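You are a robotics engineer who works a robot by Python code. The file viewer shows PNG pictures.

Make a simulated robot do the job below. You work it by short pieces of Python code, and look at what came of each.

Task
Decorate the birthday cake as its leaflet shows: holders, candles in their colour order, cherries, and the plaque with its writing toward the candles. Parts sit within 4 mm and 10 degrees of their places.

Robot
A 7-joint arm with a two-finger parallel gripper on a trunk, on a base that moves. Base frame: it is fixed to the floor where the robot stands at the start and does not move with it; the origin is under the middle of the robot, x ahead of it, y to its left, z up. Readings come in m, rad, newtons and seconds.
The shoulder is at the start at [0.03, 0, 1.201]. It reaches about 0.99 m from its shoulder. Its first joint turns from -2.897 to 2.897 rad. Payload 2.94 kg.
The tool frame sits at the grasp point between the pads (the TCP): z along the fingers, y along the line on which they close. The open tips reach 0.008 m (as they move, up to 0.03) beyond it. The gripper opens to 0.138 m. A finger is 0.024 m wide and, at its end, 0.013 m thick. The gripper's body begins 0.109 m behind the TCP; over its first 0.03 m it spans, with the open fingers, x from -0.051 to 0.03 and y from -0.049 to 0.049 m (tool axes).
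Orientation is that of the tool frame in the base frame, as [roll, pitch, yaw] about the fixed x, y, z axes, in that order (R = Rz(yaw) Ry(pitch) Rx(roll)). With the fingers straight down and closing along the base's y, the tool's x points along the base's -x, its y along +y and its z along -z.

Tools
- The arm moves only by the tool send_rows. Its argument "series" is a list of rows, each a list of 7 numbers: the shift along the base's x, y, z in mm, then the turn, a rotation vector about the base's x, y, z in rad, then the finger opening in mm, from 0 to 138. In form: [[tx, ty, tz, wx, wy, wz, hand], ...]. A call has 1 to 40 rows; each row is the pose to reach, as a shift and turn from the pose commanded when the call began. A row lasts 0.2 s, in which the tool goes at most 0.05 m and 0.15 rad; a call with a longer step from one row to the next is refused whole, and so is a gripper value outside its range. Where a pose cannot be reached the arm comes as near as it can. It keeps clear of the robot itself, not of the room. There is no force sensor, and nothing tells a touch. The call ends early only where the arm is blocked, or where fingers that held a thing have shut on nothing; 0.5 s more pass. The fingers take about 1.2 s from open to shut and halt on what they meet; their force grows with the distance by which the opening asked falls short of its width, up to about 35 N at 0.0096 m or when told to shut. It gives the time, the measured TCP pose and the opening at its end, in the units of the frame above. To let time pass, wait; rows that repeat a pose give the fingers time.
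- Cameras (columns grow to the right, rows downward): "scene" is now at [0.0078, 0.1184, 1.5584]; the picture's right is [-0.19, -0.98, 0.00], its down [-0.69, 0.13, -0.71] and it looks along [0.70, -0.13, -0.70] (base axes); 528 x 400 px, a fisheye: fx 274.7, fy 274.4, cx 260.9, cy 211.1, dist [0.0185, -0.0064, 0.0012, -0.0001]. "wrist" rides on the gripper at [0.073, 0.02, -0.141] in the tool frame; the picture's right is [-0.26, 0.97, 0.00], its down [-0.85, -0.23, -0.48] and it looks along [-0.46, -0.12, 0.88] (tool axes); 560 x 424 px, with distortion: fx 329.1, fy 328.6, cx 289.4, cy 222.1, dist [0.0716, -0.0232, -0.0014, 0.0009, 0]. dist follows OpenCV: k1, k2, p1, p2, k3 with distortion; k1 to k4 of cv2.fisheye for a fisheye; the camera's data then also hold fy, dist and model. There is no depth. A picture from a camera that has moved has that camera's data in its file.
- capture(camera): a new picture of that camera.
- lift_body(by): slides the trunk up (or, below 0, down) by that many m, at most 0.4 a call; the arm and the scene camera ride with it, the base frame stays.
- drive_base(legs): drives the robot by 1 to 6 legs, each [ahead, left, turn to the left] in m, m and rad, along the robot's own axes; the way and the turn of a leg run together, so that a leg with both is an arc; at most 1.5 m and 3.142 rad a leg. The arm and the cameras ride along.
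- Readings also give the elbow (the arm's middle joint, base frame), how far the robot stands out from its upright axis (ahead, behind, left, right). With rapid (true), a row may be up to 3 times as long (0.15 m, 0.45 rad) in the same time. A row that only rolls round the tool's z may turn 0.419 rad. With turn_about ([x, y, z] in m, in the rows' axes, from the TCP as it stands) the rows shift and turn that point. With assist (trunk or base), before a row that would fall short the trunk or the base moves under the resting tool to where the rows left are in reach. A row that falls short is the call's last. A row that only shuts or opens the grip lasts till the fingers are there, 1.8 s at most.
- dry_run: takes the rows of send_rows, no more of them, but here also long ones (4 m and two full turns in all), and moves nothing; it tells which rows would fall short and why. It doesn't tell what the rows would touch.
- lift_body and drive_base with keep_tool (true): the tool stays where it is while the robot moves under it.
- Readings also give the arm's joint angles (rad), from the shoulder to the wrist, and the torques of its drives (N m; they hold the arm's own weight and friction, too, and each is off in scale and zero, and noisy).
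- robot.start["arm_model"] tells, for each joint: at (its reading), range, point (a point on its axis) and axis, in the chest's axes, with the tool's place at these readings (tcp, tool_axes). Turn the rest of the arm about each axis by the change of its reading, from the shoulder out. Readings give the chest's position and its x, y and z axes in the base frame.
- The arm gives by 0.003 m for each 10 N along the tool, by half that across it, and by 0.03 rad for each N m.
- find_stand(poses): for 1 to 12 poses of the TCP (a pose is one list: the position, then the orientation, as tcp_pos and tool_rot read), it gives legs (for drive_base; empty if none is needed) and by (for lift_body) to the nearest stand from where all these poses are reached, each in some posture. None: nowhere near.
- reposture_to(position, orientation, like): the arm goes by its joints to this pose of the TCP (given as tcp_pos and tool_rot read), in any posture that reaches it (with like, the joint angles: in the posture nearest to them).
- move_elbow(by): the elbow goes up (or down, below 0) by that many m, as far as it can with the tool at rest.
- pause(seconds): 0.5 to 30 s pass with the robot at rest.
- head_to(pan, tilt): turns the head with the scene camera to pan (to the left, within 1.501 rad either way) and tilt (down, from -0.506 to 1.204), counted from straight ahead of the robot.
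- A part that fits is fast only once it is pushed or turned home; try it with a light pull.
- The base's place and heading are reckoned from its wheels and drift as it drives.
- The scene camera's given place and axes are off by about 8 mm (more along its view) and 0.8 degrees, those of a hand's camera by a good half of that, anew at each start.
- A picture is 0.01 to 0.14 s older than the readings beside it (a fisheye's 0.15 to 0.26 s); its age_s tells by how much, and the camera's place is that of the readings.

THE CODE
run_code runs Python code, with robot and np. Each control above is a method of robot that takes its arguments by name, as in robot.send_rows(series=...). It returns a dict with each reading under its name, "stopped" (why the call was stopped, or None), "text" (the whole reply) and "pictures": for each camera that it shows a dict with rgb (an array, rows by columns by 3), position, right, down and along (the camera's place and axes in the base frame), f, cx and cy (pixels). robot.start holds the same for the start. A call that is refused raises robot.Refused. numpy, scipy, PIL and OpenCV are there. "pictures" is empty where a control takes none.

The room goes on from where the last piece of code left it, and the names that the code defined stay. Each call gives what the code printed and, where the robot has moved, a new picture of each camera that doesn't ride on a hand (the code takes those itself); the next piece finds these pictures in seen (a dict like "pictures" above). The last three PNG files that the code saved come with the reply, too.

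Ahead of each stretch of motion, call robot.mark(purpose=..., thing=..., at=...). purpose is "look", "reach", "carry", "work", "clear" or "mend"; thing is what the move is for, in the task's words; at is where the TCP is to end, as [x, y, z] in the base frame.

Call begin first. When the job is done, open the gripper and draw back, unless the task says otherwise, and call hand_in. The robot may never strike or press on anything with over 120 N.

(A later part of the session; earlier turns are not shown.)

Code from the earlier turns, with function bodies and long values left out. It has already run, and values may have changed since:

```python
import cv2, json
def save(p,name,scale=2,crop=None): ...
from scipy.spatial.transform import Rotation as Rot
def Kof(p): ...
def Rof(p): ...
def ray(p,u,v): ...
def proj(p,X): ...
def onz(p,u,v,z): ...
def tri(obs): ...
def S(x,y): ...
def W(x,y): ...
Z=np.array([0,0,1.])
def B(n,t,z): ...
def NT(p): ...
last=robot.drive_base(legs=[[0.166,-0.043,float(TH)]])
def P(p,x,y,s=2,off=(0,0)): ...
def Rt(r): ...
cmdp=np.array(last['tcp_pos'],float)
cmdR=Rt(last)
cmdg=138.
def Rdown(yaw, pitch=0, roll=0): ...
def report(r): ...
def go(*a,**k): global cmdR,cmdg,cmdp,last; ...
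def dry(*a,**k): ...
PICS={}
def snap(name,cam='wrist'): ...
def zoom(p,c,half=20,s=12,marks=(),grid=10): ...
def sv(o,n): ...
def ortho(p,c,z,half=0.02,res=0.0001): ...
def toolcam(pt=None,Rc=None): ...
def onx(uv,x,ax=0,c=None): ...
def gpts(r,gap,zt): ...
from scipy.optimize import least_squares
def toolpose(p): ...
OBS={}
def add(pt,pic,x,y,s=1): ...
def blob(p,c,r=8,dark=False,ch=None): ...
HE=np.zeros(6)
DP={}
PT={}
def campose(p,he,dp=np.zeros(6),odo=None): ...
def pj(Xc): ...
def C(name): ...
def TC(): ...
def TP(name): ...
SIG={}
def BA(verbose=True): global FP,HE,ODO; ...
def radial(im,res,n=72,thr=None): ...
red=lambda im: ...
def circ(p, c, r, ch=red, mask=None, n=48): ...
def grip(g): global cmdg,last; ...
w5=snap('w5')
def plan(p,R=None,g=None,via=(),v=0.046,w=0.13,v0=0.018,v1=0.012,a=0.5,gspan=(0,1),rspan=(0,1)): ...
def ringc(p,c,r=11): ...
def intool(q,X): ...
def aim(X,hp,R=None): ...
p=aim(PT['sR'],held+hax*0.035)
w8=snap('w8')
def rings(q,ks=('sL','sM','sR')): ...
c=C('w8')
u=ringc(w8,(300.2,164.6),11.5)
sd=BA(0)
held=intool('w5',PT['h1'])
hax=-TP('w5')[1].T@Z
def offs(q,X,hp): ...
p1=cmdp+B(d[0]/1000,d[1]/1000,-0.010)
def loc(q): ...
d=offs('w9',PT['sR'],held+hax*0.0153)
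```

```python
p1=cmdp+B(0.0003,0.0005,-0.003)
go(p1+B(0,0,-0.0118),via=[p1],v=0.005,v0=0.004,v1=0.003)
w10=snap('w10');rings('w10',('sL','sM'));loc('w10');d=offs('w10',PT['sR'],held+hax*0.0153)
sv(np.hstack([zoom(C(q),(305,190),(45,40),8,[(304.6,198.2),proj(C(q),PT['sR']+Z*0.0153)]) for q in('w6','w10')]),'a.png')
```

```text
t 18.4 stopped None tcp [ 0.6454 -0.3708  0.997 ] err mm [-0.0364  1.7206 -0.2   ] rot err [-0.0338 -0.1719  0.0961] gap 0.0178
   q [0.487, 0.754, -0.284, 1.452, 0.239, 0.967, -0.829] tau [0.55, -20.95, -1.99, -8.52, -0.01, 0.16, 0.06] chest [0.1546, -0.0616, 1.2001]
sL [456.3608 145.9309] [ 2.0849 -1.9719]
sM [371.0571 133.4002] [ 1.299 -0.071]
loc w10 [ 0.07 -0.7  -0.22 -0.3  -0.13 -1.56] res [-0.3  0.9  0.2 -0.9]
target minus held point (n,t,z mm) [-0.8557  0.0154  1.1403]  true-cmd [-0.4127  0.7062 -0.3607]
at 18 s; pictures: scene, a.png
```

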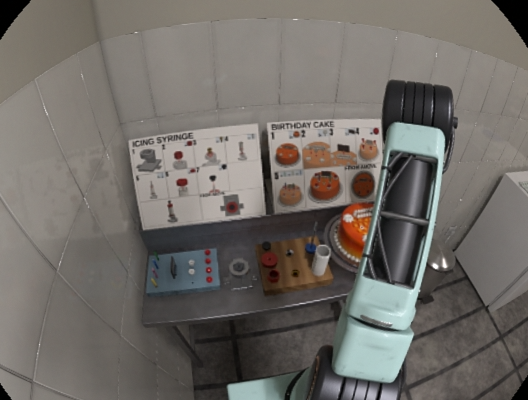

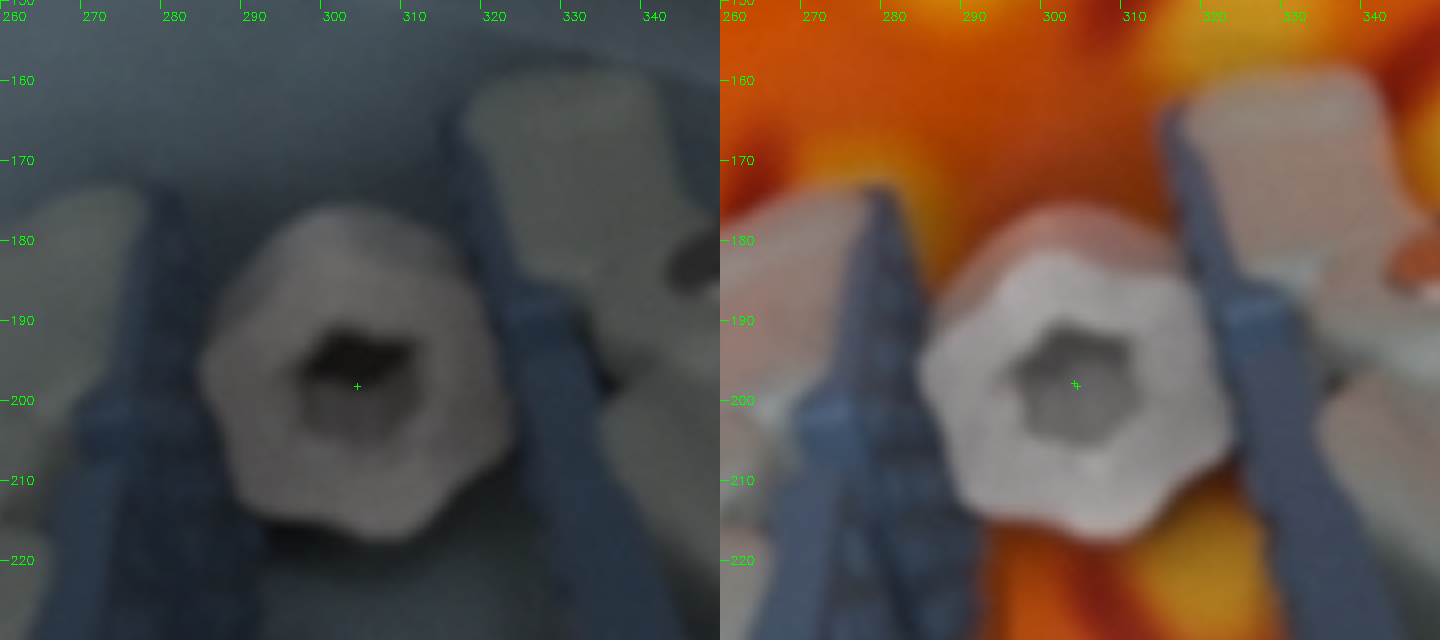

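```python
CK=np.array([0.659,-0.3337]);ZC=PT['sL'][2]
def fingermask(p):
    im=p['rgb'].astype(int);m=((im[...,0]-im[...,2])>70).astype(np.uint8)
    return m
def flow(qa,qb,show=True):
    a,b=C(qa),PICS[qb]
    ga=a['rgb'][...,1].astype(np.float32)/(a['rgb'][...,0].astype(np.float32)+5);gb=b['rgb'][...,1].astype(np.float32)/(b['rgb'][...,0].astype(np.float32)+5)
    ga,gb=[np.clip((g-cv2.GaussianBlur(g,(0,0),6))*500+128,0,255).astype(np.uint8) for g in(ga,gb)]
    m=cv2.erode(fingermask(a)&fingermask(b),np.ones((19,19),np.uint8))
    p0=cv2.goodFeaturesToTrack(cv2.GaussianBlur(ga,(0,0),1.5),80,0.08,7,mask=m,blockSize=13)
    X=np.array([onz(a,*u[0],ZC) for u in p0]);k=np.linalg.norm(NT(X)[:,:2]-CK,axis=1)<0.075;p0=p0[k];X=X[k]
    g=proj(C(qb),X).astype(np.float32).reshape(-1,1,2)
    p1,st,_=cv2.calcOpticalFlowPyrLK(ga,gb,p0,g,winSize=(15,15),maxLevel=0,flags=cv2.OPTFLOW_USE_INITIAL_FLOW)
    k=st[:,0]>0;X=X[k];u=p1[k,0];o=a['position'];R=Rof(a);t=TP(qa)[0]
    dR=Rot.from_matrix(TP(qb)[1]@TP(qa)[1].T).as_rotvec()
    def f(x):
        Q=Rot.from_rotvec(x[3:]).as_matrix();return np.r_[(pj((X-(t+x[:3]+Q@(o-t)))@(Q@R))-u).ravel()/0.15,(x[3:]-dR)/0.002]
    s=least_squares(f,np.zeros(6),loss='soft_l1',x_scale=.001)
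    print('flow',qa,qb,len(X),'moved',np.round(NT(s.x[:3])*1000,2),'rot',np.round(NT(s.x[3:])*1000,1),'cmd',np.round(NT(b['cmdp']-a['cmdp'])*1000,2),'rms %.2f'%(0.15*np.sqrt(np.median(s.fun**2))))
    return s.x
flow('w9','w10')
robot.mark(purpose='work',thing='first holder',at=(cmdp-Z*0.0025).tolist())
go(cmdp-Z*0.0025)
snap('w11');flow('w10','w11')
sv(np.hstack([zoom(C(q),(305,190),(45,40),8,[(304.6,198.2)]) for q in('w10','w11')]),'a.png')
```

```text
flow w9 w10 39 moved [  0.03   0.5  -15.07] rot [ -0.1  -2.5 -22.8] cmd [  0.3   0.5 -14.8] rms 0.28
t 18.8 stopped None tcp [ 0.6453 -0.3708  0.9968] err mm [-0.1327  1.6937  2.1   ] rot err [-0.091  -0.2866  0.096 ] gap 0.0178
   q [0.487, 0.756, -0.284, 1.452, 0.239, 0.963, -0.829] tau [0.72, -17.16, -1.56, -7.42, 0.01, 0.08, 0.04] chest [0.1542, -0.0611, 1.2002]
flow w10 w11 54 moved [-0.07  0.09 -0.19] rot [-1.8 -1.7 -0.5] cmd [ 0.   0.  -2.5] rms 0.03
at 19 s; pictures: scene, a.png
```

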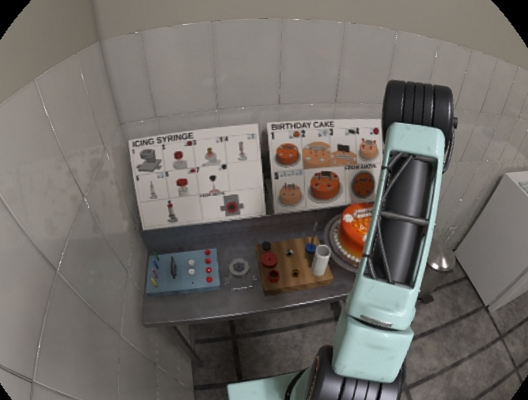

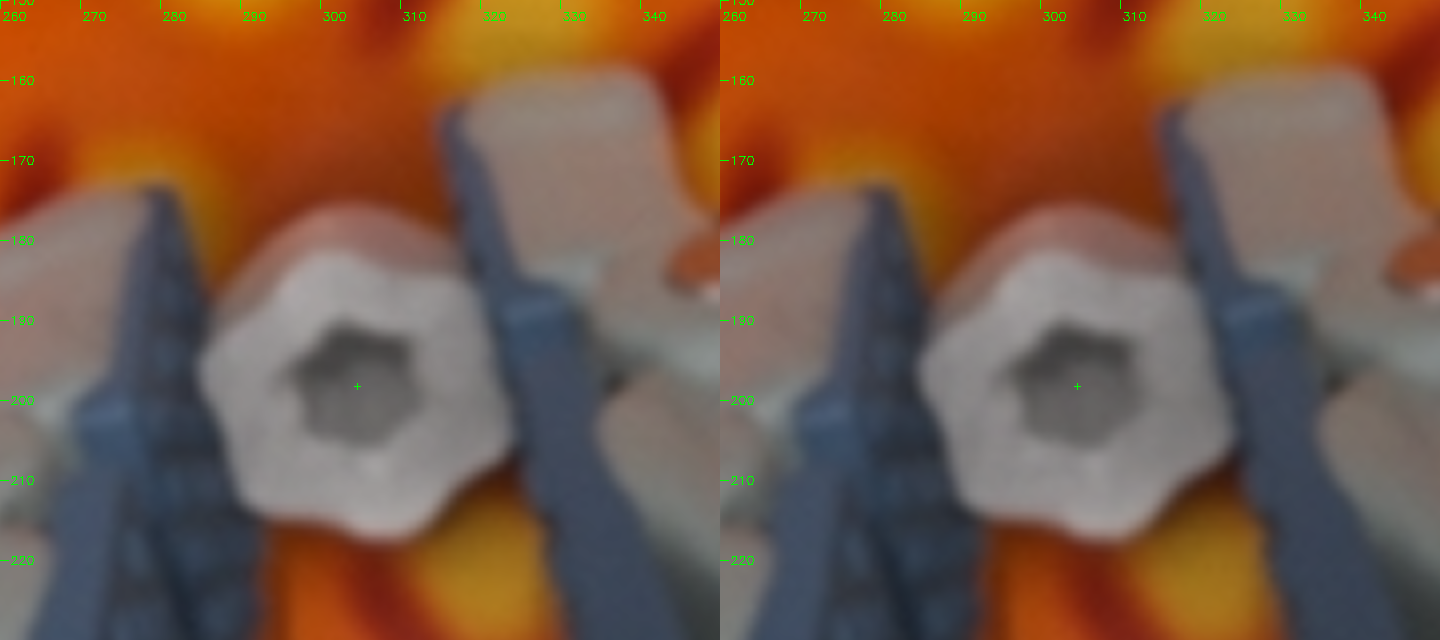

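```python
robot.mark(purpose='work',thing='first holder',at=(cmdp+Z*0.0036).tolist())
go(cmdp+Z*0.0036)
snap('w12');flow('w10','w12')
sv(np.hstack([zoom(C(q),(305,190),(45,40),8,[(304.6,198.2)]) for q in('w10','w12')]),'a.png')
```

```text
t 19.2 stopped None tcp [ 0.6454 -0.3709  0.9968] err mm [-0.0095  1.6243 -1.5   ] rot err [-0.0338 -0.1719  0.0961] gap 0.0178
   q [0.487, 0.754, -0.284, 1.452, 0.239, 0.965, -0.829] tau [0.47, -21.08, -1.94, -8.74, -0.16, 0.35, 0.07] chest [0.1552, -0.0618, 1.1998]
flow w10 w12 54 moved [-0.02  0.04 -0.19] rot [-0.5 -0.2 -0.4] cmd [0.  0.  1.1] rms 0.04
at 19 s; pictures: scene, a.png
```

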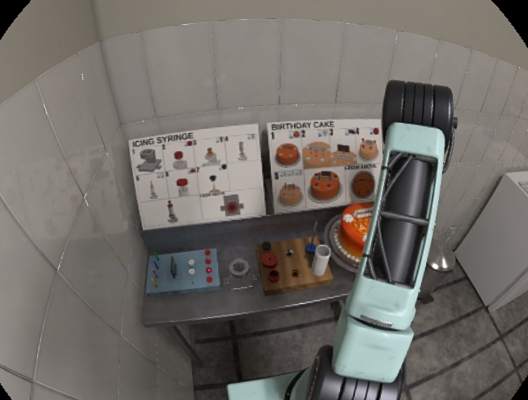

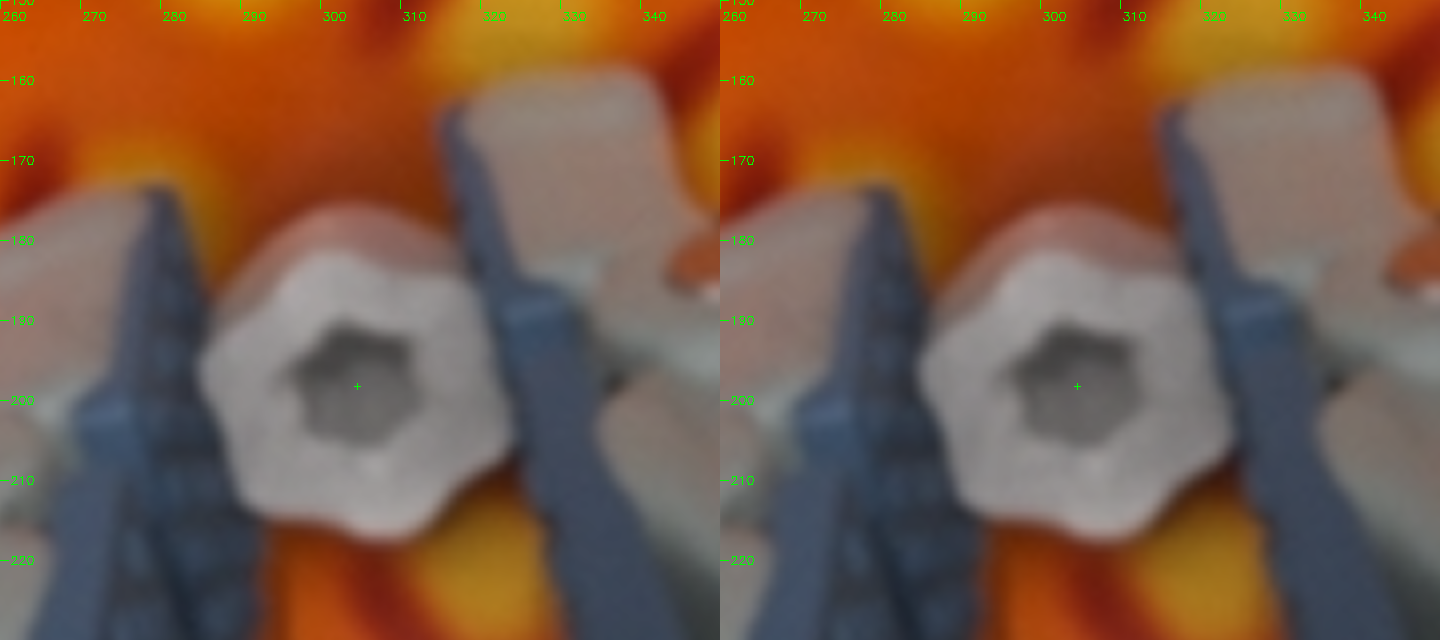

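```python
r=robot.capture(camera='wrist');print(r['text'])
snap('w13');flow('w10','w13')
```

```text
taken
flow w10 w13 54 moved [-0.03  0.03 -0.2 ] rot [-0.3 -0.2 -0.6] cmd [0.  0.  1.1] rms 0.03
at 19 s; pictures: none, as the robot has not moved
```

```python
def clear(thing,g,up=0.04):
    global last,cmdp,cmdg
    robot.mark(purpose='clear',thing=thing,at=(cmdp+Z*up).tolist())
    cmdg=g;rows,p,R,g=plan(cmdp+Z*up,v0=0.012,v1=0.02)
    last=robot.send_rows(series=[[0,0,0,0,0,0,float(g)]]+rows);cmdp=p;report(last)
E_tray=TP('w5')[0]-w5['cmdp'];print(NT(E_tray)*1000)
clear('first holder',28)
snap('w14')
h=NT(PT['h2']-E_tray)
robot.mark(purpose='reach',thing='second holder',at=B(h[0],h[1],0.8578).tolist())
go(B(h[0],h[1],0.885),Rdown(30),28,via=[B(0.65,-0.17,1.075),B(0.66,0.12,1.01),B(h[0],h[1],0.915)],rspan=(0.05,0.9))
snap('w15')
c=C('w15');sv(np.hstack([zoom(C('w14'),(330,160),(70,70),5),zoom(c,(280,170),(90,70),5,proj(c,[PT[k] for k in('h1','h2','h3','c1','c2')]+[PT['h1']-Z*0.0153]))]),'a.png')
```

```text
[-0.3956 -0.0155 -1.3296]
t 20.9 stopped None tcp [ 0.6443 -0.3735  1.0369] err mm [-1.1516 -0.9787 -1.4   ] rot err [-0.0911 -0.172   0.096 ] gap 0.0278
   q [0.482, 0.7, -0.295, 1.422, 0.22, 1.047, -0.815] tau [0.7, -20.41, -1.94, -9.52, -0.05, 0.32, 0.06] chest [0.1552, -0.0619, 1.1998]
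t 24.8 stopped None tcp [0.6699 0.2395 0.8838] err mm [ 2.0125  1.0939 -1.2   ] rot err [-0.058   0.0328 -0.3286] gap 0.0278
   q [-0.527, 0.86, -0.051, 1.614, 0.059, 0.668, -0.065] tau [0.86, -21.26, -0.83, -7.13, 0.04, 0.17, 0.01] chest [0.1545, -0.0608, 1.2006]
at 25 s; pictures: scene, a.png
```

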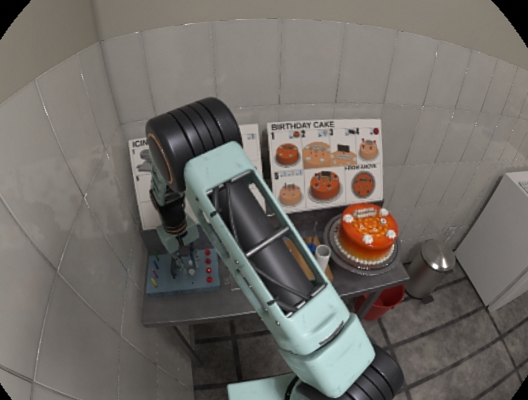

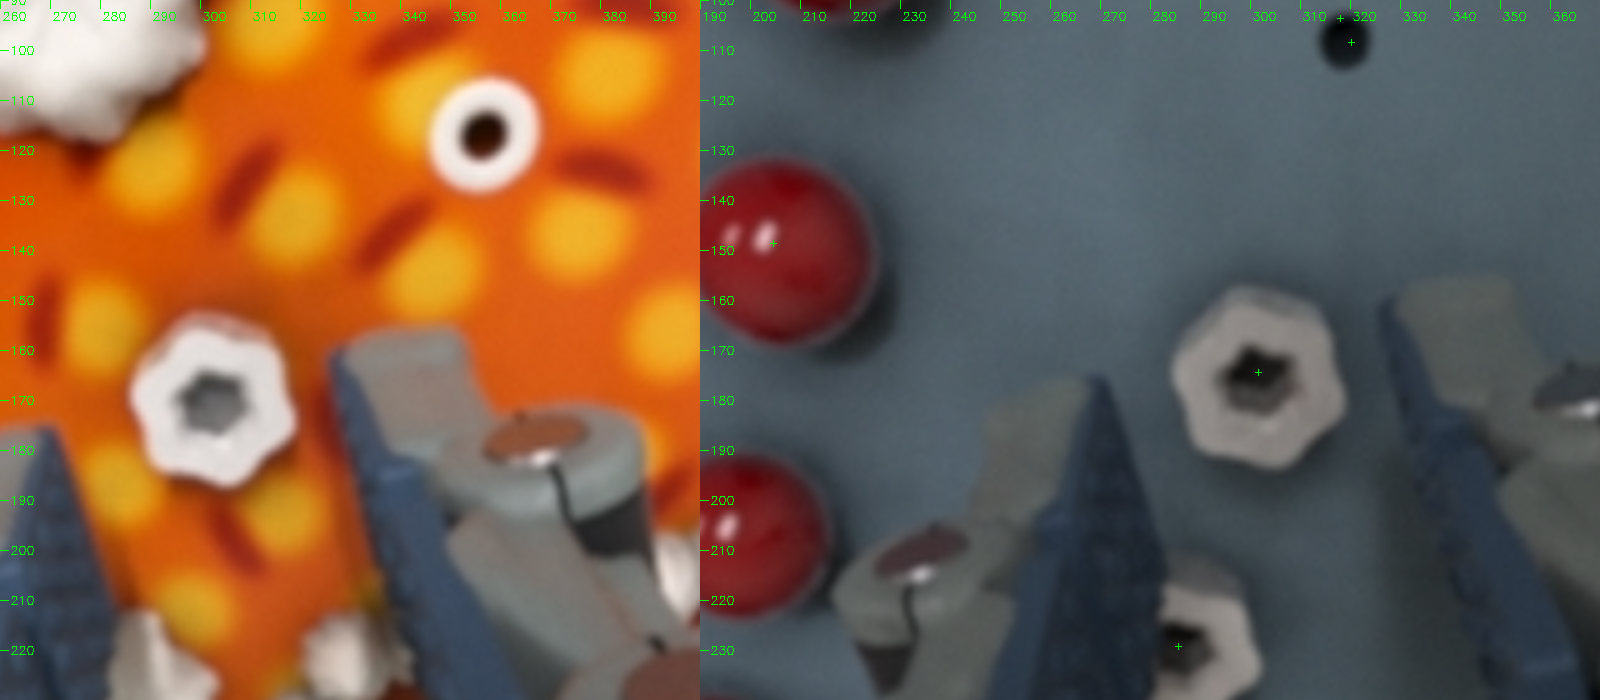

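```python
def holec(q,X):
    # centre of a holder's bore at the height of its top face
    c=C(q);x=NT(X).copy();res=0.0001
    for _ in range(4):
        im=ortho(c,x,x[2],0.008,res).astype(float).mean(2);yy,xx=np.mgrid[:160,:160];r=np.hypot(xx-80,yy-80)*res
        ann=(r>0.0052)&(r<0.0066);A=np.c_[np.ones(ann.sum()),xx[ann],yy[ann]];k=np.linalg.lstsq(A,im[ann],rcond=None)[0]
        g=im/(k[0]+k[1]*xx+k[2]*yy)
        a=np.arange(48)*np.pi/24;rr=np.arange(22,60,0.25)
        G=cv2.remap(g.astype(np.float32),(80+np.outer(np.cos(a),rr)).astype(np.float32),(80+np.outer(np.sin(a),rr)).astype(np.float32),cv2.INTER_LINEAR)
        e=np.array([rr[np.where(y<=(y[:20].mean()+y[-20:].mean())/2)[0].max()] for y in G])
        x[0]-=2*np.mean(e*np.sin(a))*res;x[1]-=2*np.mean(e*np.cos(a))*res
    return proj(c,B(*x)),e.mean()*res*2000
def cherry(q,k):
    c=C(q);r=0.0097*329/((PT[k]-c['position'])@c['along']);u,a=circ(PICS[q],proj(c,PT[k]),r);add(k,q,*u);return u
print(holec('w5',PT['h1']),holec('w4',PT['h1']))
u,dia=holec('w15',PT['h2']);print(u,dia);add('h2','w15',*u);SIG['h2','w15']=0.3;cherry('w15','c2');cherry('w15','c1');loc('w15')
d=offs('w15',PT['h2'],np.array([0,0,0.0172]))
p1=cmdp+B(d[0],d[1],-10)/1000
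go(cmdp+B(*d)/1000,via=[p1])
snap('w16');grip(11);snap('w17')
u,dia=holec('w16',PT['h2']);print(u,dia);add('h2','w16',*u);SIG['h2','w16']=0.3;cherry('w16','c2');cherry('w16','c1');cherry('w16','c3');loc('w16')
held=intool('w16',PT['h2']);hax=-TP('w16')[1].T@Z;print(held*1000,hax,holec('w17',PT['h2']))
sv(np.hstack([zoom(C(q),(305,200),(45,40),8,[u]) for q in('w16','w17')]),'a.png')
```

```text
(array([304.6309, 198.5629]), np.float64(7.9875)) (array([300.7895, 169.3477]), np.float64(7.820833333333333))
[301.6107 176.4934] 7.976041666666668
loc w15 [-1.08 -0.08  0.08 -0.15  0.76  0.07] res [-0.5 -0.4  0.2 -0.1 -0.3  0.1]
target minus held point (n,t,z mm) [ -0.5244  -0.5846 -26.9694]  true-cmd [ 0.1573  0.5873 -1.2232]
t 25.8 stopped None tcp [0.666  0.2374 0.8584] err mm [-1.3626 -0.3447  0.3694] rot err [-0.001  -0.0666 -0.3286] gap 0.0278
   q [-0.524, 0.911, -0.045, 1.607, 0.061, 0.623, -0.066] tau [0.32, -20.82, -1.0, -7.25, -0.05, 0.24, 0.08] chest [0.1545, -0.0608, 1.2006]
t 27.2 stopped None tcp [0.666  0.2375 0.8584] err mm [-1.3895 -0.2484  0.3694] rot err [ 0.0581 -0.0326  0.0152] gap 0.0174
   q [-0.524, 0.911, -0.045, 1.609, 0.059, 0.62, -0.07] tau [-0.18, -20.81, -0.66, -6.05, 0.09, 0.71, 0.07] chest [0.1547, -0.0608, 1.2006]
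[302.6664 197.2131] 7.966666666666667
loc w16 [ 0.38  0.76  0.19  0.47 -0.12  0.22] res [-0.4  0.1  0.2  0.1 -0.   0.2  0.1 -0.7]
[-0.7731 -0.7692 18.9518] [ 0.0004 -0.0005  1.    ] (array([304.087 , 196.0987]), np.float64(8.1625))
at 27 s; pictures: scene, a.png
```

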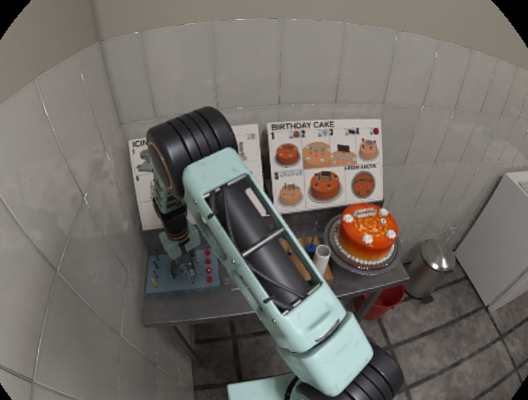

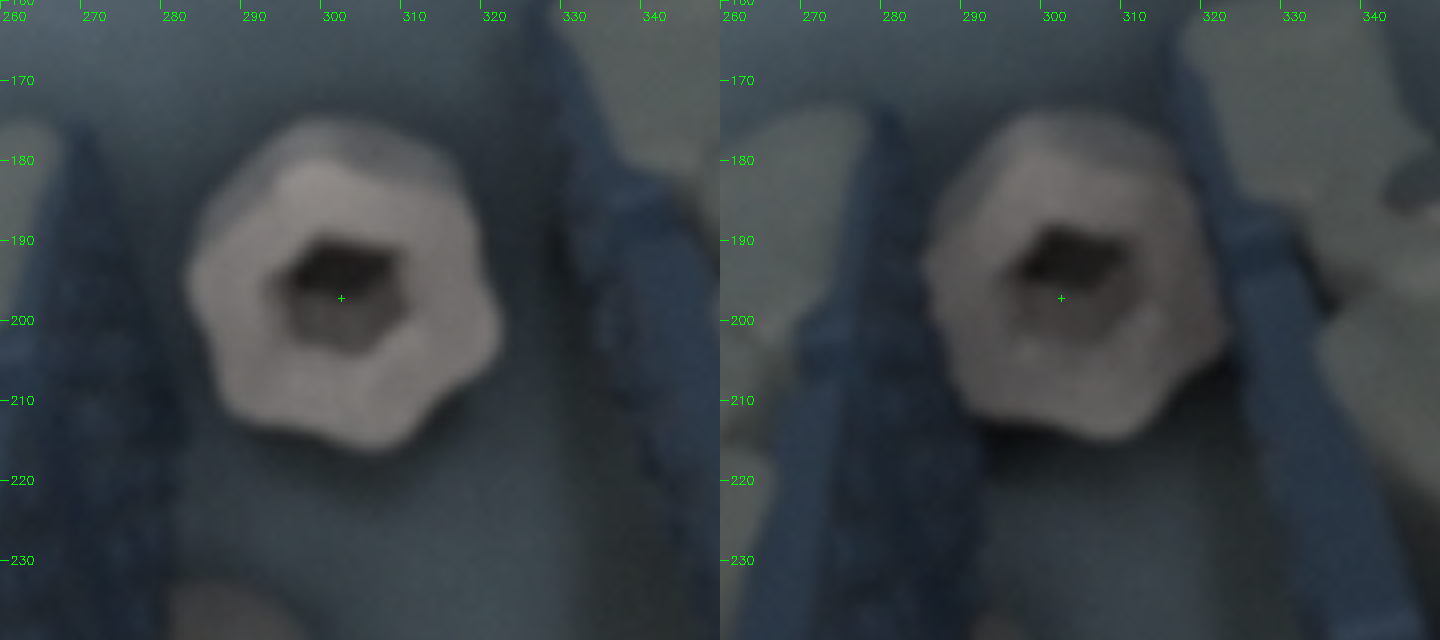

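```python
CK=np.array([0.657,-0.3337]);CKB=B(*CK,ZC);THETA={}
def cakept(X,th): return CKB+Rot.from_euler('z',th).apply(np.array(X)-CKB)
def cakecam(q):
    c=C(q);Q=Rot.from_euler('z',-THETA.get(q,0)).as_matrix()
    return dict(c,position=CKB+Q@(c['position']-CKB),right=Q@c['right'],down=Q@c['down'],along=Q@c['along'])
RES=0.0004
def ctex(q):
    im=ortho(cakecam(q),CK,ZC,0.08,RES);f=im.astype(np.float32)
    m=(((f[...,0]-f[...,2])>0.45*f[...,0])&(f[...,0]>50)).astype(np.float32)
    g=f[...,1]/(f[...,0]+5);g=cv2.GaussianBlur(g,(0,0),1)
    g=(g-cv2.GaussianBlur(g*m,(0,0),14)/(cv2.GaussianBlur(m,(0,0),14)+1e-3))
    return np.clip(g*400+128,0,255).astype(np.uint8),m.astype(np.uint8)
REF=[ctex('w8'),ctex('w7')]
def cloc(q,th0=None,quiet=False):
    global TH_NOW
    THETA[q]=TH_NOW if th0 is None else th0
    for it in range(3):
        g,m=ctex(q);X=[];U=[]
        for g0,m0 in REF:
            mm=cv2.erode(m&m0,np.ones((27,27),np.uint8));p0=cv2.goodFeaturesToTrack(g0,70,0.15,12,mask=mm,blockSize=21)
            if p0 is None: continue
            p1,st,_=cv2.calcOpticalFlowPyrLK(g0,g,p0,None,winSize=(23,23),maxLevel=1 if it==0 else 0);k=st[:,0]>0
            W_=lambda u: np.array([B(CK[0]+0.08-y*RES,CK[1]+0.08-x*RES,ZC) for x,y in u])
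            X.append(W_(p0[k,0]));U.append(np.atleast_2d(proj(cakecam(q),W_(p1[k,0]))))
        X=np.vstack(X);U=np.vstack(U)
        def f(x):
            o,R=campose(PICS[q],HE,x[:6]);return np.r_[(pj((cakept(X,x[6])-o)@R)-U).ravel()/0.6,x[:6]/([.0007]*3+[.0012]*3)]
        s=least_squares(f,np.r_[DP.get(q,np.zeros(6)),THETA[q]],x_scale=.001,loss='soft_l1',f_scale=1.5);DP[q]=s.x[:6];THETA[q]=s.x[6]
    TH_NOW=THETA[q]
    if not quiet: print('cloc',q,len(X),'dp',np.round(s.x[:6]*1000,2),'cake turned deg %.2f'%np.degrees(s.x[6]),'med px %.2f'%(0.6*np.median(np.abs(s.fun[:-6]))))
TH_NOW=0
for q in('w9','w10','w13','w14'): cloc(q)
print(intool('w13',cakept(PT['sR'],THETA['w13']))*1000)
for k in('sL','sM'):
    OBS[k].pop('w10',None);OBS[k].pop('w9',None)
tgt=cakept(PT['sM'],TH_NOW);h=NT(cmdp)
p=aim(tgt,np.array([-0.0003,0,0.05]),Rdown(0))+B(0.0008,-0.0007,0);p[2]=1.030
robot.mark(purpose='carry',thing='second holder',at=[p[0],p[1],0.999])
x=NT(p)
go(p,Rdown(0),via=[B(h[0],h[1],0.90),B(0.66,0.14,1.01),B(0.635,-0.14,1.085),B(x[0],x[1]+0.004,1.05)],v0=0.007,v1=0.008,rspan=(0.12,0.9))
snap('w18');cloc('w18')
def heldfit(q,z):
    t,R=TP(q);u,dia=holec(q,t+R@np.array([held[0],held[1],z]));return onx(u,z,2,TC())/1000
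held=heldfit('w18',held[2]);print(held*1000)
d=offs('w18',cakept(PT['sM'],TH_NOW),held+hax*0.028)
c=cakecam('w18');sv(np.hstack([zoom(C('w17'),(305,190),(45,40),8),zoom(c,(305,190),(45,40),8,[proj(c,PT['sM']),proj(TC(),held)])]),'a.png')
```

```text
cloc w9 65 dp [-0.55 -0.49 -0.63 -0.3   0.21 -0.05] cake turned deg -0.02 med px 0.05
cloc w10 60 dp [-0.42 -1.05 -0.09 -0.26 -0.04 -0.1 ] cake turned deg 1.25 med px 0.06
cloc w13 60 dp [-0.41 -0.93 -0.12 -0.28 -0.04 -0.09] cake turned deg 1.27 med px 0.07
cloc w14 64 dp [ 0.9   0.7   0.19  0.13 -0.32  0.06] cake turned deg 1.33 med px 0.04
[-0.9885  0.2176 30.9766]
t 31.7 stopped None tcp [ 0.6263 -0.3338  1.0289] err mm [-1.1684  1.2941 -1.1   ] rot err [-0.1485 -0.0001  0.0962] gap 0.0169
   q [0.398, 0.623, -0.339, 1.597, 0.236, 0.962, -0.806] tau [0.77, -18.75, -1.95, -8.77, -0.07, 0.14, 0.03] chest [0.1545, -0.0607, 1.2003]
cloc w18 33 dp [-0.71 -0.32  0.25 -0.11  0.25 -0.1 ] cake turned deg 1.31 med px 0.06
[-0.2279  0.1186 18.9518]
target minus held point (n,t,z mm) [  1.1664  -0.2839 -16.1296]  true-cmd [-1.8573  0.9694 -1.0331]
at 32 s; pictures: scene, a.png
```

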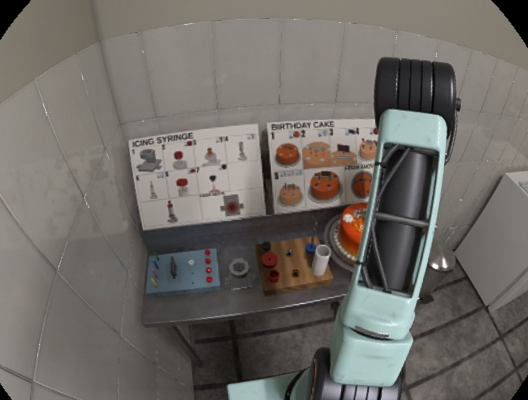

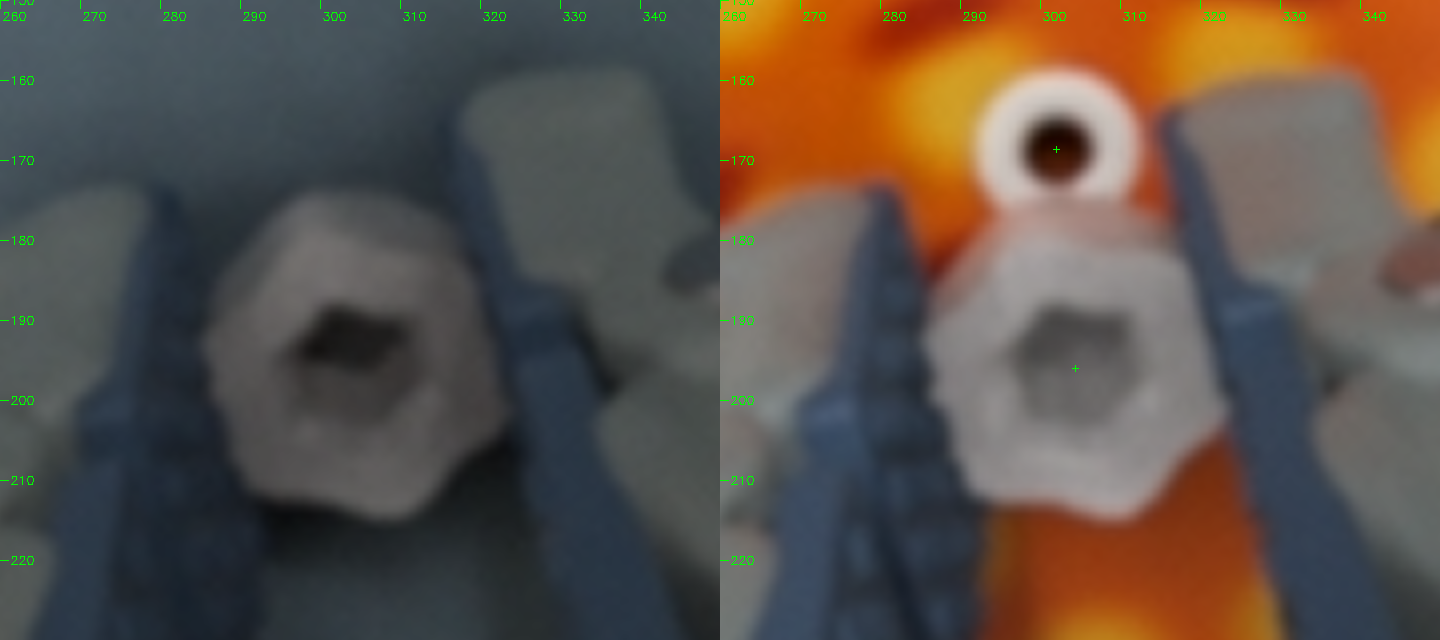

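```python
def seat(thing,k,d,depth,names,first=8,press=2.3):
    p1=cmdp+B(d[0],d[1],-first)/1000;p2=cmdp+B(d[0],d[1],-depth-press)/1000
    go(p2,via=[p1],v=0.007,v0=0.007,v1=0.003)
    snap(names[0]);cloc(names[0]);x=intool(names[0],cakept(PT[k],TH_NOW));print('socket minus held',(x-held)*1000)
    return (x-held)*1000
def pull(thing,qa,qb,by=3.6):
    robot.mark(purpose='work',thing=thing,at=(cmdp+Z*by/1000).tolist())
    go(cmdp+Z*by/1000);snap(qb);return flow(qa,qb)
e=seat('second holder','sM',d,-d[2]+28-14.05,['w19'])
if e[2]<15: pull('second holder','w19','w20')
sv(np.hstack([zoom(C(q),(305,190),(45,40),8,[proj(TC(),held)]) for q in('w19','w20') if q in PICS]),'a.png')
```

```text
t 33.1 stopped None tcp [ 0.6288 -0.3355  0.9995] err mm [ 0.1137 -0.1263  1.8796] rot err [-0.1485 -0.1147  0.096 ] gap 0.0169
   q [0.41, 0.672, -0.321, 1.611, 0.251, 0.899, -0.819] tau [0.93, -16.08, -1.64, -7.46, 0.09, -0.03, 0.02] chest [0.1542, -0.0604, 1.2004]
cloc w19 29 dp [-0.86  0.48  0.12 -0.05  0.41  0.03] cake turned deg 1.45 med px 0.17
socket minus held [-0.2565  0.3944 13.8881]
t 33.6 stopped None tcp [ 0.6266 -0.3346  0.9995] err mm [-2.0928  0.7112 -1.7204] rot err [-0.1485 -0.0001  0.0962] gap 0.0169
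   q [0.41, 0.668, -0.321, 1.611, 0.25, 0.902, -0.817] tau [0.41, -19.56, -2.08, -8.47, -0.07, 0.22, 0.07] chest [0.1546, -0.0608, 1.2002]
flow w19 w20 23 moved [ 0.   -0.06  0.62] rot [ 0.9  0.5 -0.3] cmd [0.  0.  3.6] rms 0.04
at 34 s; pictures: scene, a.png
```

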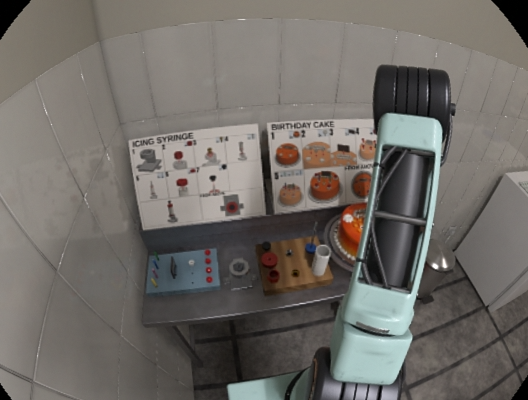

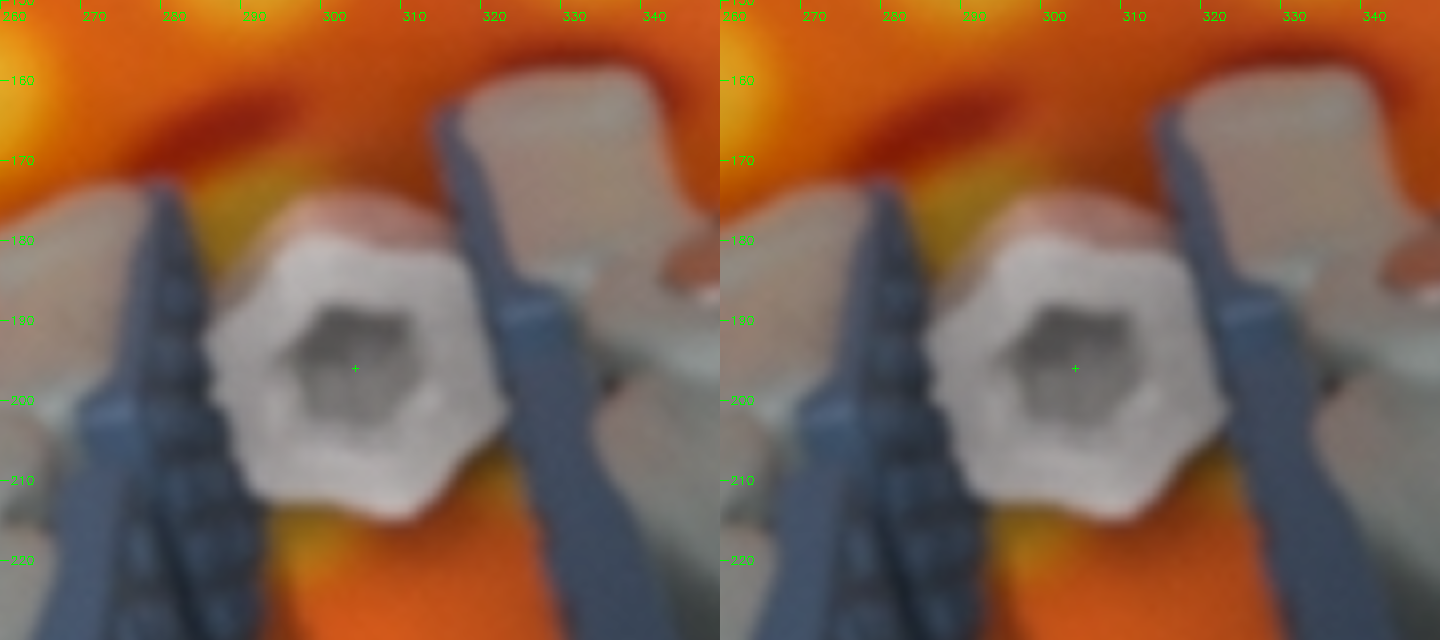

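```python
pull('second holder','w20','w21',1.5)
cloc('w20');cloc('w21')
for q in('w19','w20','w21'): print((intool(q,cakept(PT['sM'],THETA[q]))-held)*1000,heldfit(q,held[2])*1000)
```

```text
t 34.2 stopped None tcp [ 0.6268 -0.3344  1.0014] err mm [-1.8576  0.9845 -1.3204] rot err [-0.1485 -0.0001  0.0962] gap 0.0169
   q [0.408, 0.667, -0.321, 1.611, 0.25, 0.904, -0.817] tau [0.46, -19.28, -2.1, -8.81, -0.11, 0.35, 0.08] chest [0.1546, -0.0608, 1.2003]
flow w20 w21 23 moved [-0.09  0.04  1.72] rot [-0.3 -0.7 -0.5] cmd [0.  0.  1.5] rms 0.05
cloc w20 29 dp [-0.12 -0.29 -0.07 -0.3   0.26 -0.06] cake turned deg 1.41 med px 0.16
cloc w21 29 dp [ 0.28 -0.1  -0.11 -0.23  0.15  0.  ] cake turned deg 1.46 med px 0.16
[-0.2565  0.3944 13.8881] [-0.2278  0.1056 18.9518]
[-0.2696  0.4146 14.5283] [-0.2219  0.1133 18.9518]
[-0.2989  0.3858 16.2068] [-0.2066  0.1367 18.9518]
at 34 s; pictures: scene
```

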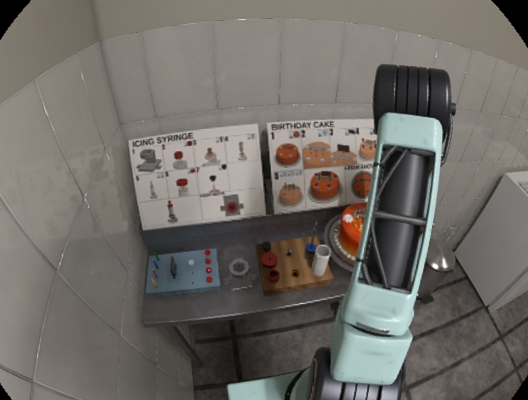

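```python
robot.mark(purpose='work',thing='second holder',at=(cmdp-Z*0.0078).tolist())
go(cmdp-Z*0.0078,v=0.004,v0=0.004,v1=0.003)
snap('w22');cloc('w22');print((intool('w22',cakept(PT['sM'],TH_NOW))-held)*1000,heldfit('w22',held[2])*1000);flow('w19','w22')
```

```text
t 35.1 stopped None tcp [ 0.6281 -0.3354  0.9991] err mm [-0.518  -0.095   4.1796] rot err [-0.1485 -0.1147  0.096 ] gap 0.0169
   q [0.412, 0.674, -0.319, 1.611, 0.251, 0.899, -0.817] tau [1.0, -13.64, -1.36, -6.18, 0.04, -0.24, 0.02] chest [0.1543, -0.0608, 1.201]
cloc w22 29 dp [-0.74  0.92 -0.01 -0.01  0.37  0.08] cake turned deg 1.45 med px 0.16
[-0.2574  0.3862 13.8893] [-0.2276  0.1093 18.9518]
flow w19 w22 23 moved [-0.01  0.03 -0.04] rot [-0.4 -1.  -0.7] cmd [ 0.   0.  -2.7] rms 0.02
at 35 s; pictures: scene
```

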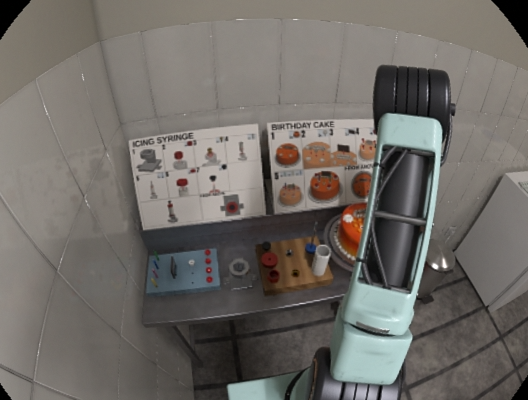

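```python
def clear(thing,g,up=0.04,relief=0):
    global last,cmdp,cmdg
    robot.mark(purpose='clear',thing=thing,at=(cmdp+Z*up).tolist())
    pre=[[0,0,float(relief),0,0,0,float(cmdg)]] if relief else []
    cmdp=cmdp+Z*relief/1000;cmdg=g;rows,p,R,g=plan(cmdp+Z*(up-relief/1000),v0=0.012,v1=0.02)
    for r in rows:r[2]+=relief
    last=robot.send_rows(series=pre+[[0,0,float(relief),0,0,0,float(g)]]+rows);cmdp=p;report(last)
clear('second holder',26,relief=4)
snap('w23');cloc('w23')
h=NT(PT['h3'])
robot.mark(purpose='reach',thing='third holder',at=B(h[0],h[1],0.8578).tolist())
go(B(h[0],h[1]-0.0003,0.885),Rdown(30),28,via=[B(0.645,-0.17,1.075),B(0.685,0.12,1.01),B(h[0],h[1]-0.0003,0.915)],rspan=(0.05,0.9))
snap('w24')
u,dia=holec('w24',PT['h3']);print(u,dia);add('h3','w24',*u);SIG['h3','w24']=0.3;cherry('w24','c2');cherry('w24','c3');loc('w24')
d=offs('w24',PT['h3'],np.array([0,0,0.0172]))
c=C('w24');k=cakecam('w23');sv(np.hstack([zoom(k,(300,170),(90,70),5,proj(k,[PT['sR']+Z*.014,PT['sM']+Z*.014,PT['sL']])),zoom(c,(260,170),(70,70),5,proj(c,[PT[k] for k in('h3','c3','c2')]))]),'a.png')
```

```text
t 36.6 stopped None tcp [ 0.6291 -0.3352  1.0318] err mm [ 0.4452  0.1739 -3.1204] rot err [-0.1485 -0.1147  0.096 ] gap 0.0261
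   q [0.403, 0.621, -0.33, 1.585, 0.229, 0.972, -0.801] tau [0.74, -18.68, -1.91, -9.17, -0.05, 0.35, 0.06] chest [0.1537, -0.0624, 1.2006]
cloc w23 35 dp [-0.31  0.06  0.54 -0.03  0.07 -0.01] cake turned deg 1.56 med px 0.10
t 40.4 stopped None tcp [0.7037 0.24   0.8851] err mm [-0.0129  2.1043  0.1   ] rot err [ 0.0851 -0.2155 -0.0422] gap 0.0261
   q [-0.501, 0.922, -0.058, 1.477, 0.066, 0.742, -0.096] tau [0.55, -22.15, -0.89, -7.64, 0.0, 0.16, 0.04] chest [0.1551, -0.0621, 1.2015]
[299.2733 176.5269] 8.040625
loc w24 [-0.59 -0.43  0.21 -0.32  0.4  -0.19] res [ 0.1  0.1 -0.4 -0.2 -0.3 -0.4]
target minus held point (n,t,z mm) [  0.6208  -1.6413 -28.5425]  true-cmd [-0.6629  1.9359  0.3677]
at 40 s; pictures: scene, a.png
```

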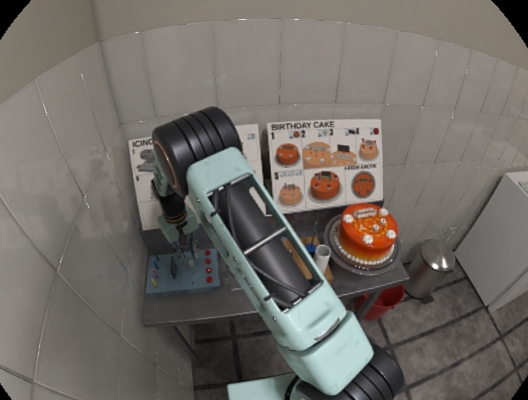

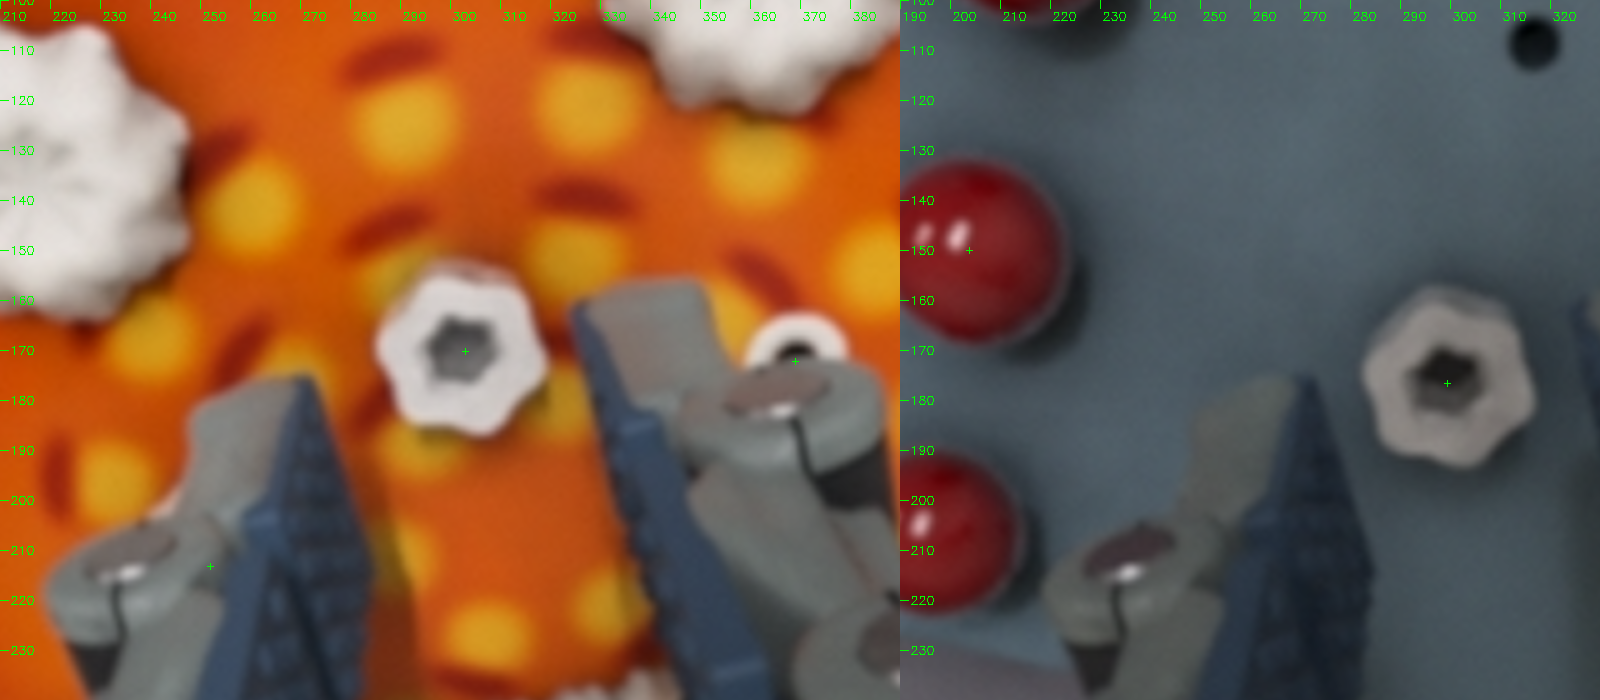

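```python
p1=cmdp+B(d[0],d[1],-10)/1000
go(cmdp+B(*d)/1000,via=[p1])
snap('w25');grip(11);snap('w26')
u,dia=holec('w25',PT['h3']);print(u,dia);add('h3','w25',*u);SIG['h3','w25']=0.3;cherry('w25','c2');cherry('w25','c3');cherry('w25','c4');loc('w25')
held=intool('w25',PT['h3']);hax=-TP('w25')[1].T@Z;print(held*1000,hax,heldfit('w26',held[2])*1000)
sv(np.hstack([zoom(C(q),(305,200),(45,40),8,[u]) for q in('w25','w26')]),'a.png')
save(PICS['w24'],'b.png',2.5)
```

```text
t 41.3 stopped None tcp [0.7049 0.2377 0.8568] err mm [0.6165 1.499  0.3425] rot err [ 0.0851 -0.2155 -0.0422] gap 0.0294
   q [-0.494, 0.979, -0.052, 1.464, 0.066, 0.696, -0.101] tau [0.49, -22.57, -1.0, -7.37, -0.07, 0.14, 0.05] chest [0.1551, -0.0621, 1.2015]
t 42.1 stopped None tcp [0.7049 0.2377 0.8568] err mm [0.6165 1.499  0.3425] rot err [ 0.0851 -0.2155 -0.0422] gap 0.0173
   q [-0.494, 0.979, -0.052, 1.464, 0.066, 0.696, -0.101] tau [0.6, -21.98, -0.95, -7.65, -0.03, 0.24, 0.05] chest [0.1552, -0.0621, 1.2015]
[304.7149 197.4664] 8.027083333333334
loc w25 [-0.9   0.53  0.03  0.43  0.57 -0.46] res [ 0.3  0.2 -0.3 -0.  -0.2 -0.6 -0.3 -0.8]
[-0.2904  0.3519 16.8486] [0.0033 0.0006 1.    ] [-0.2402 -0.0207 16.8486]
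at 42 s; pictures: scene, a.png, b.png
```

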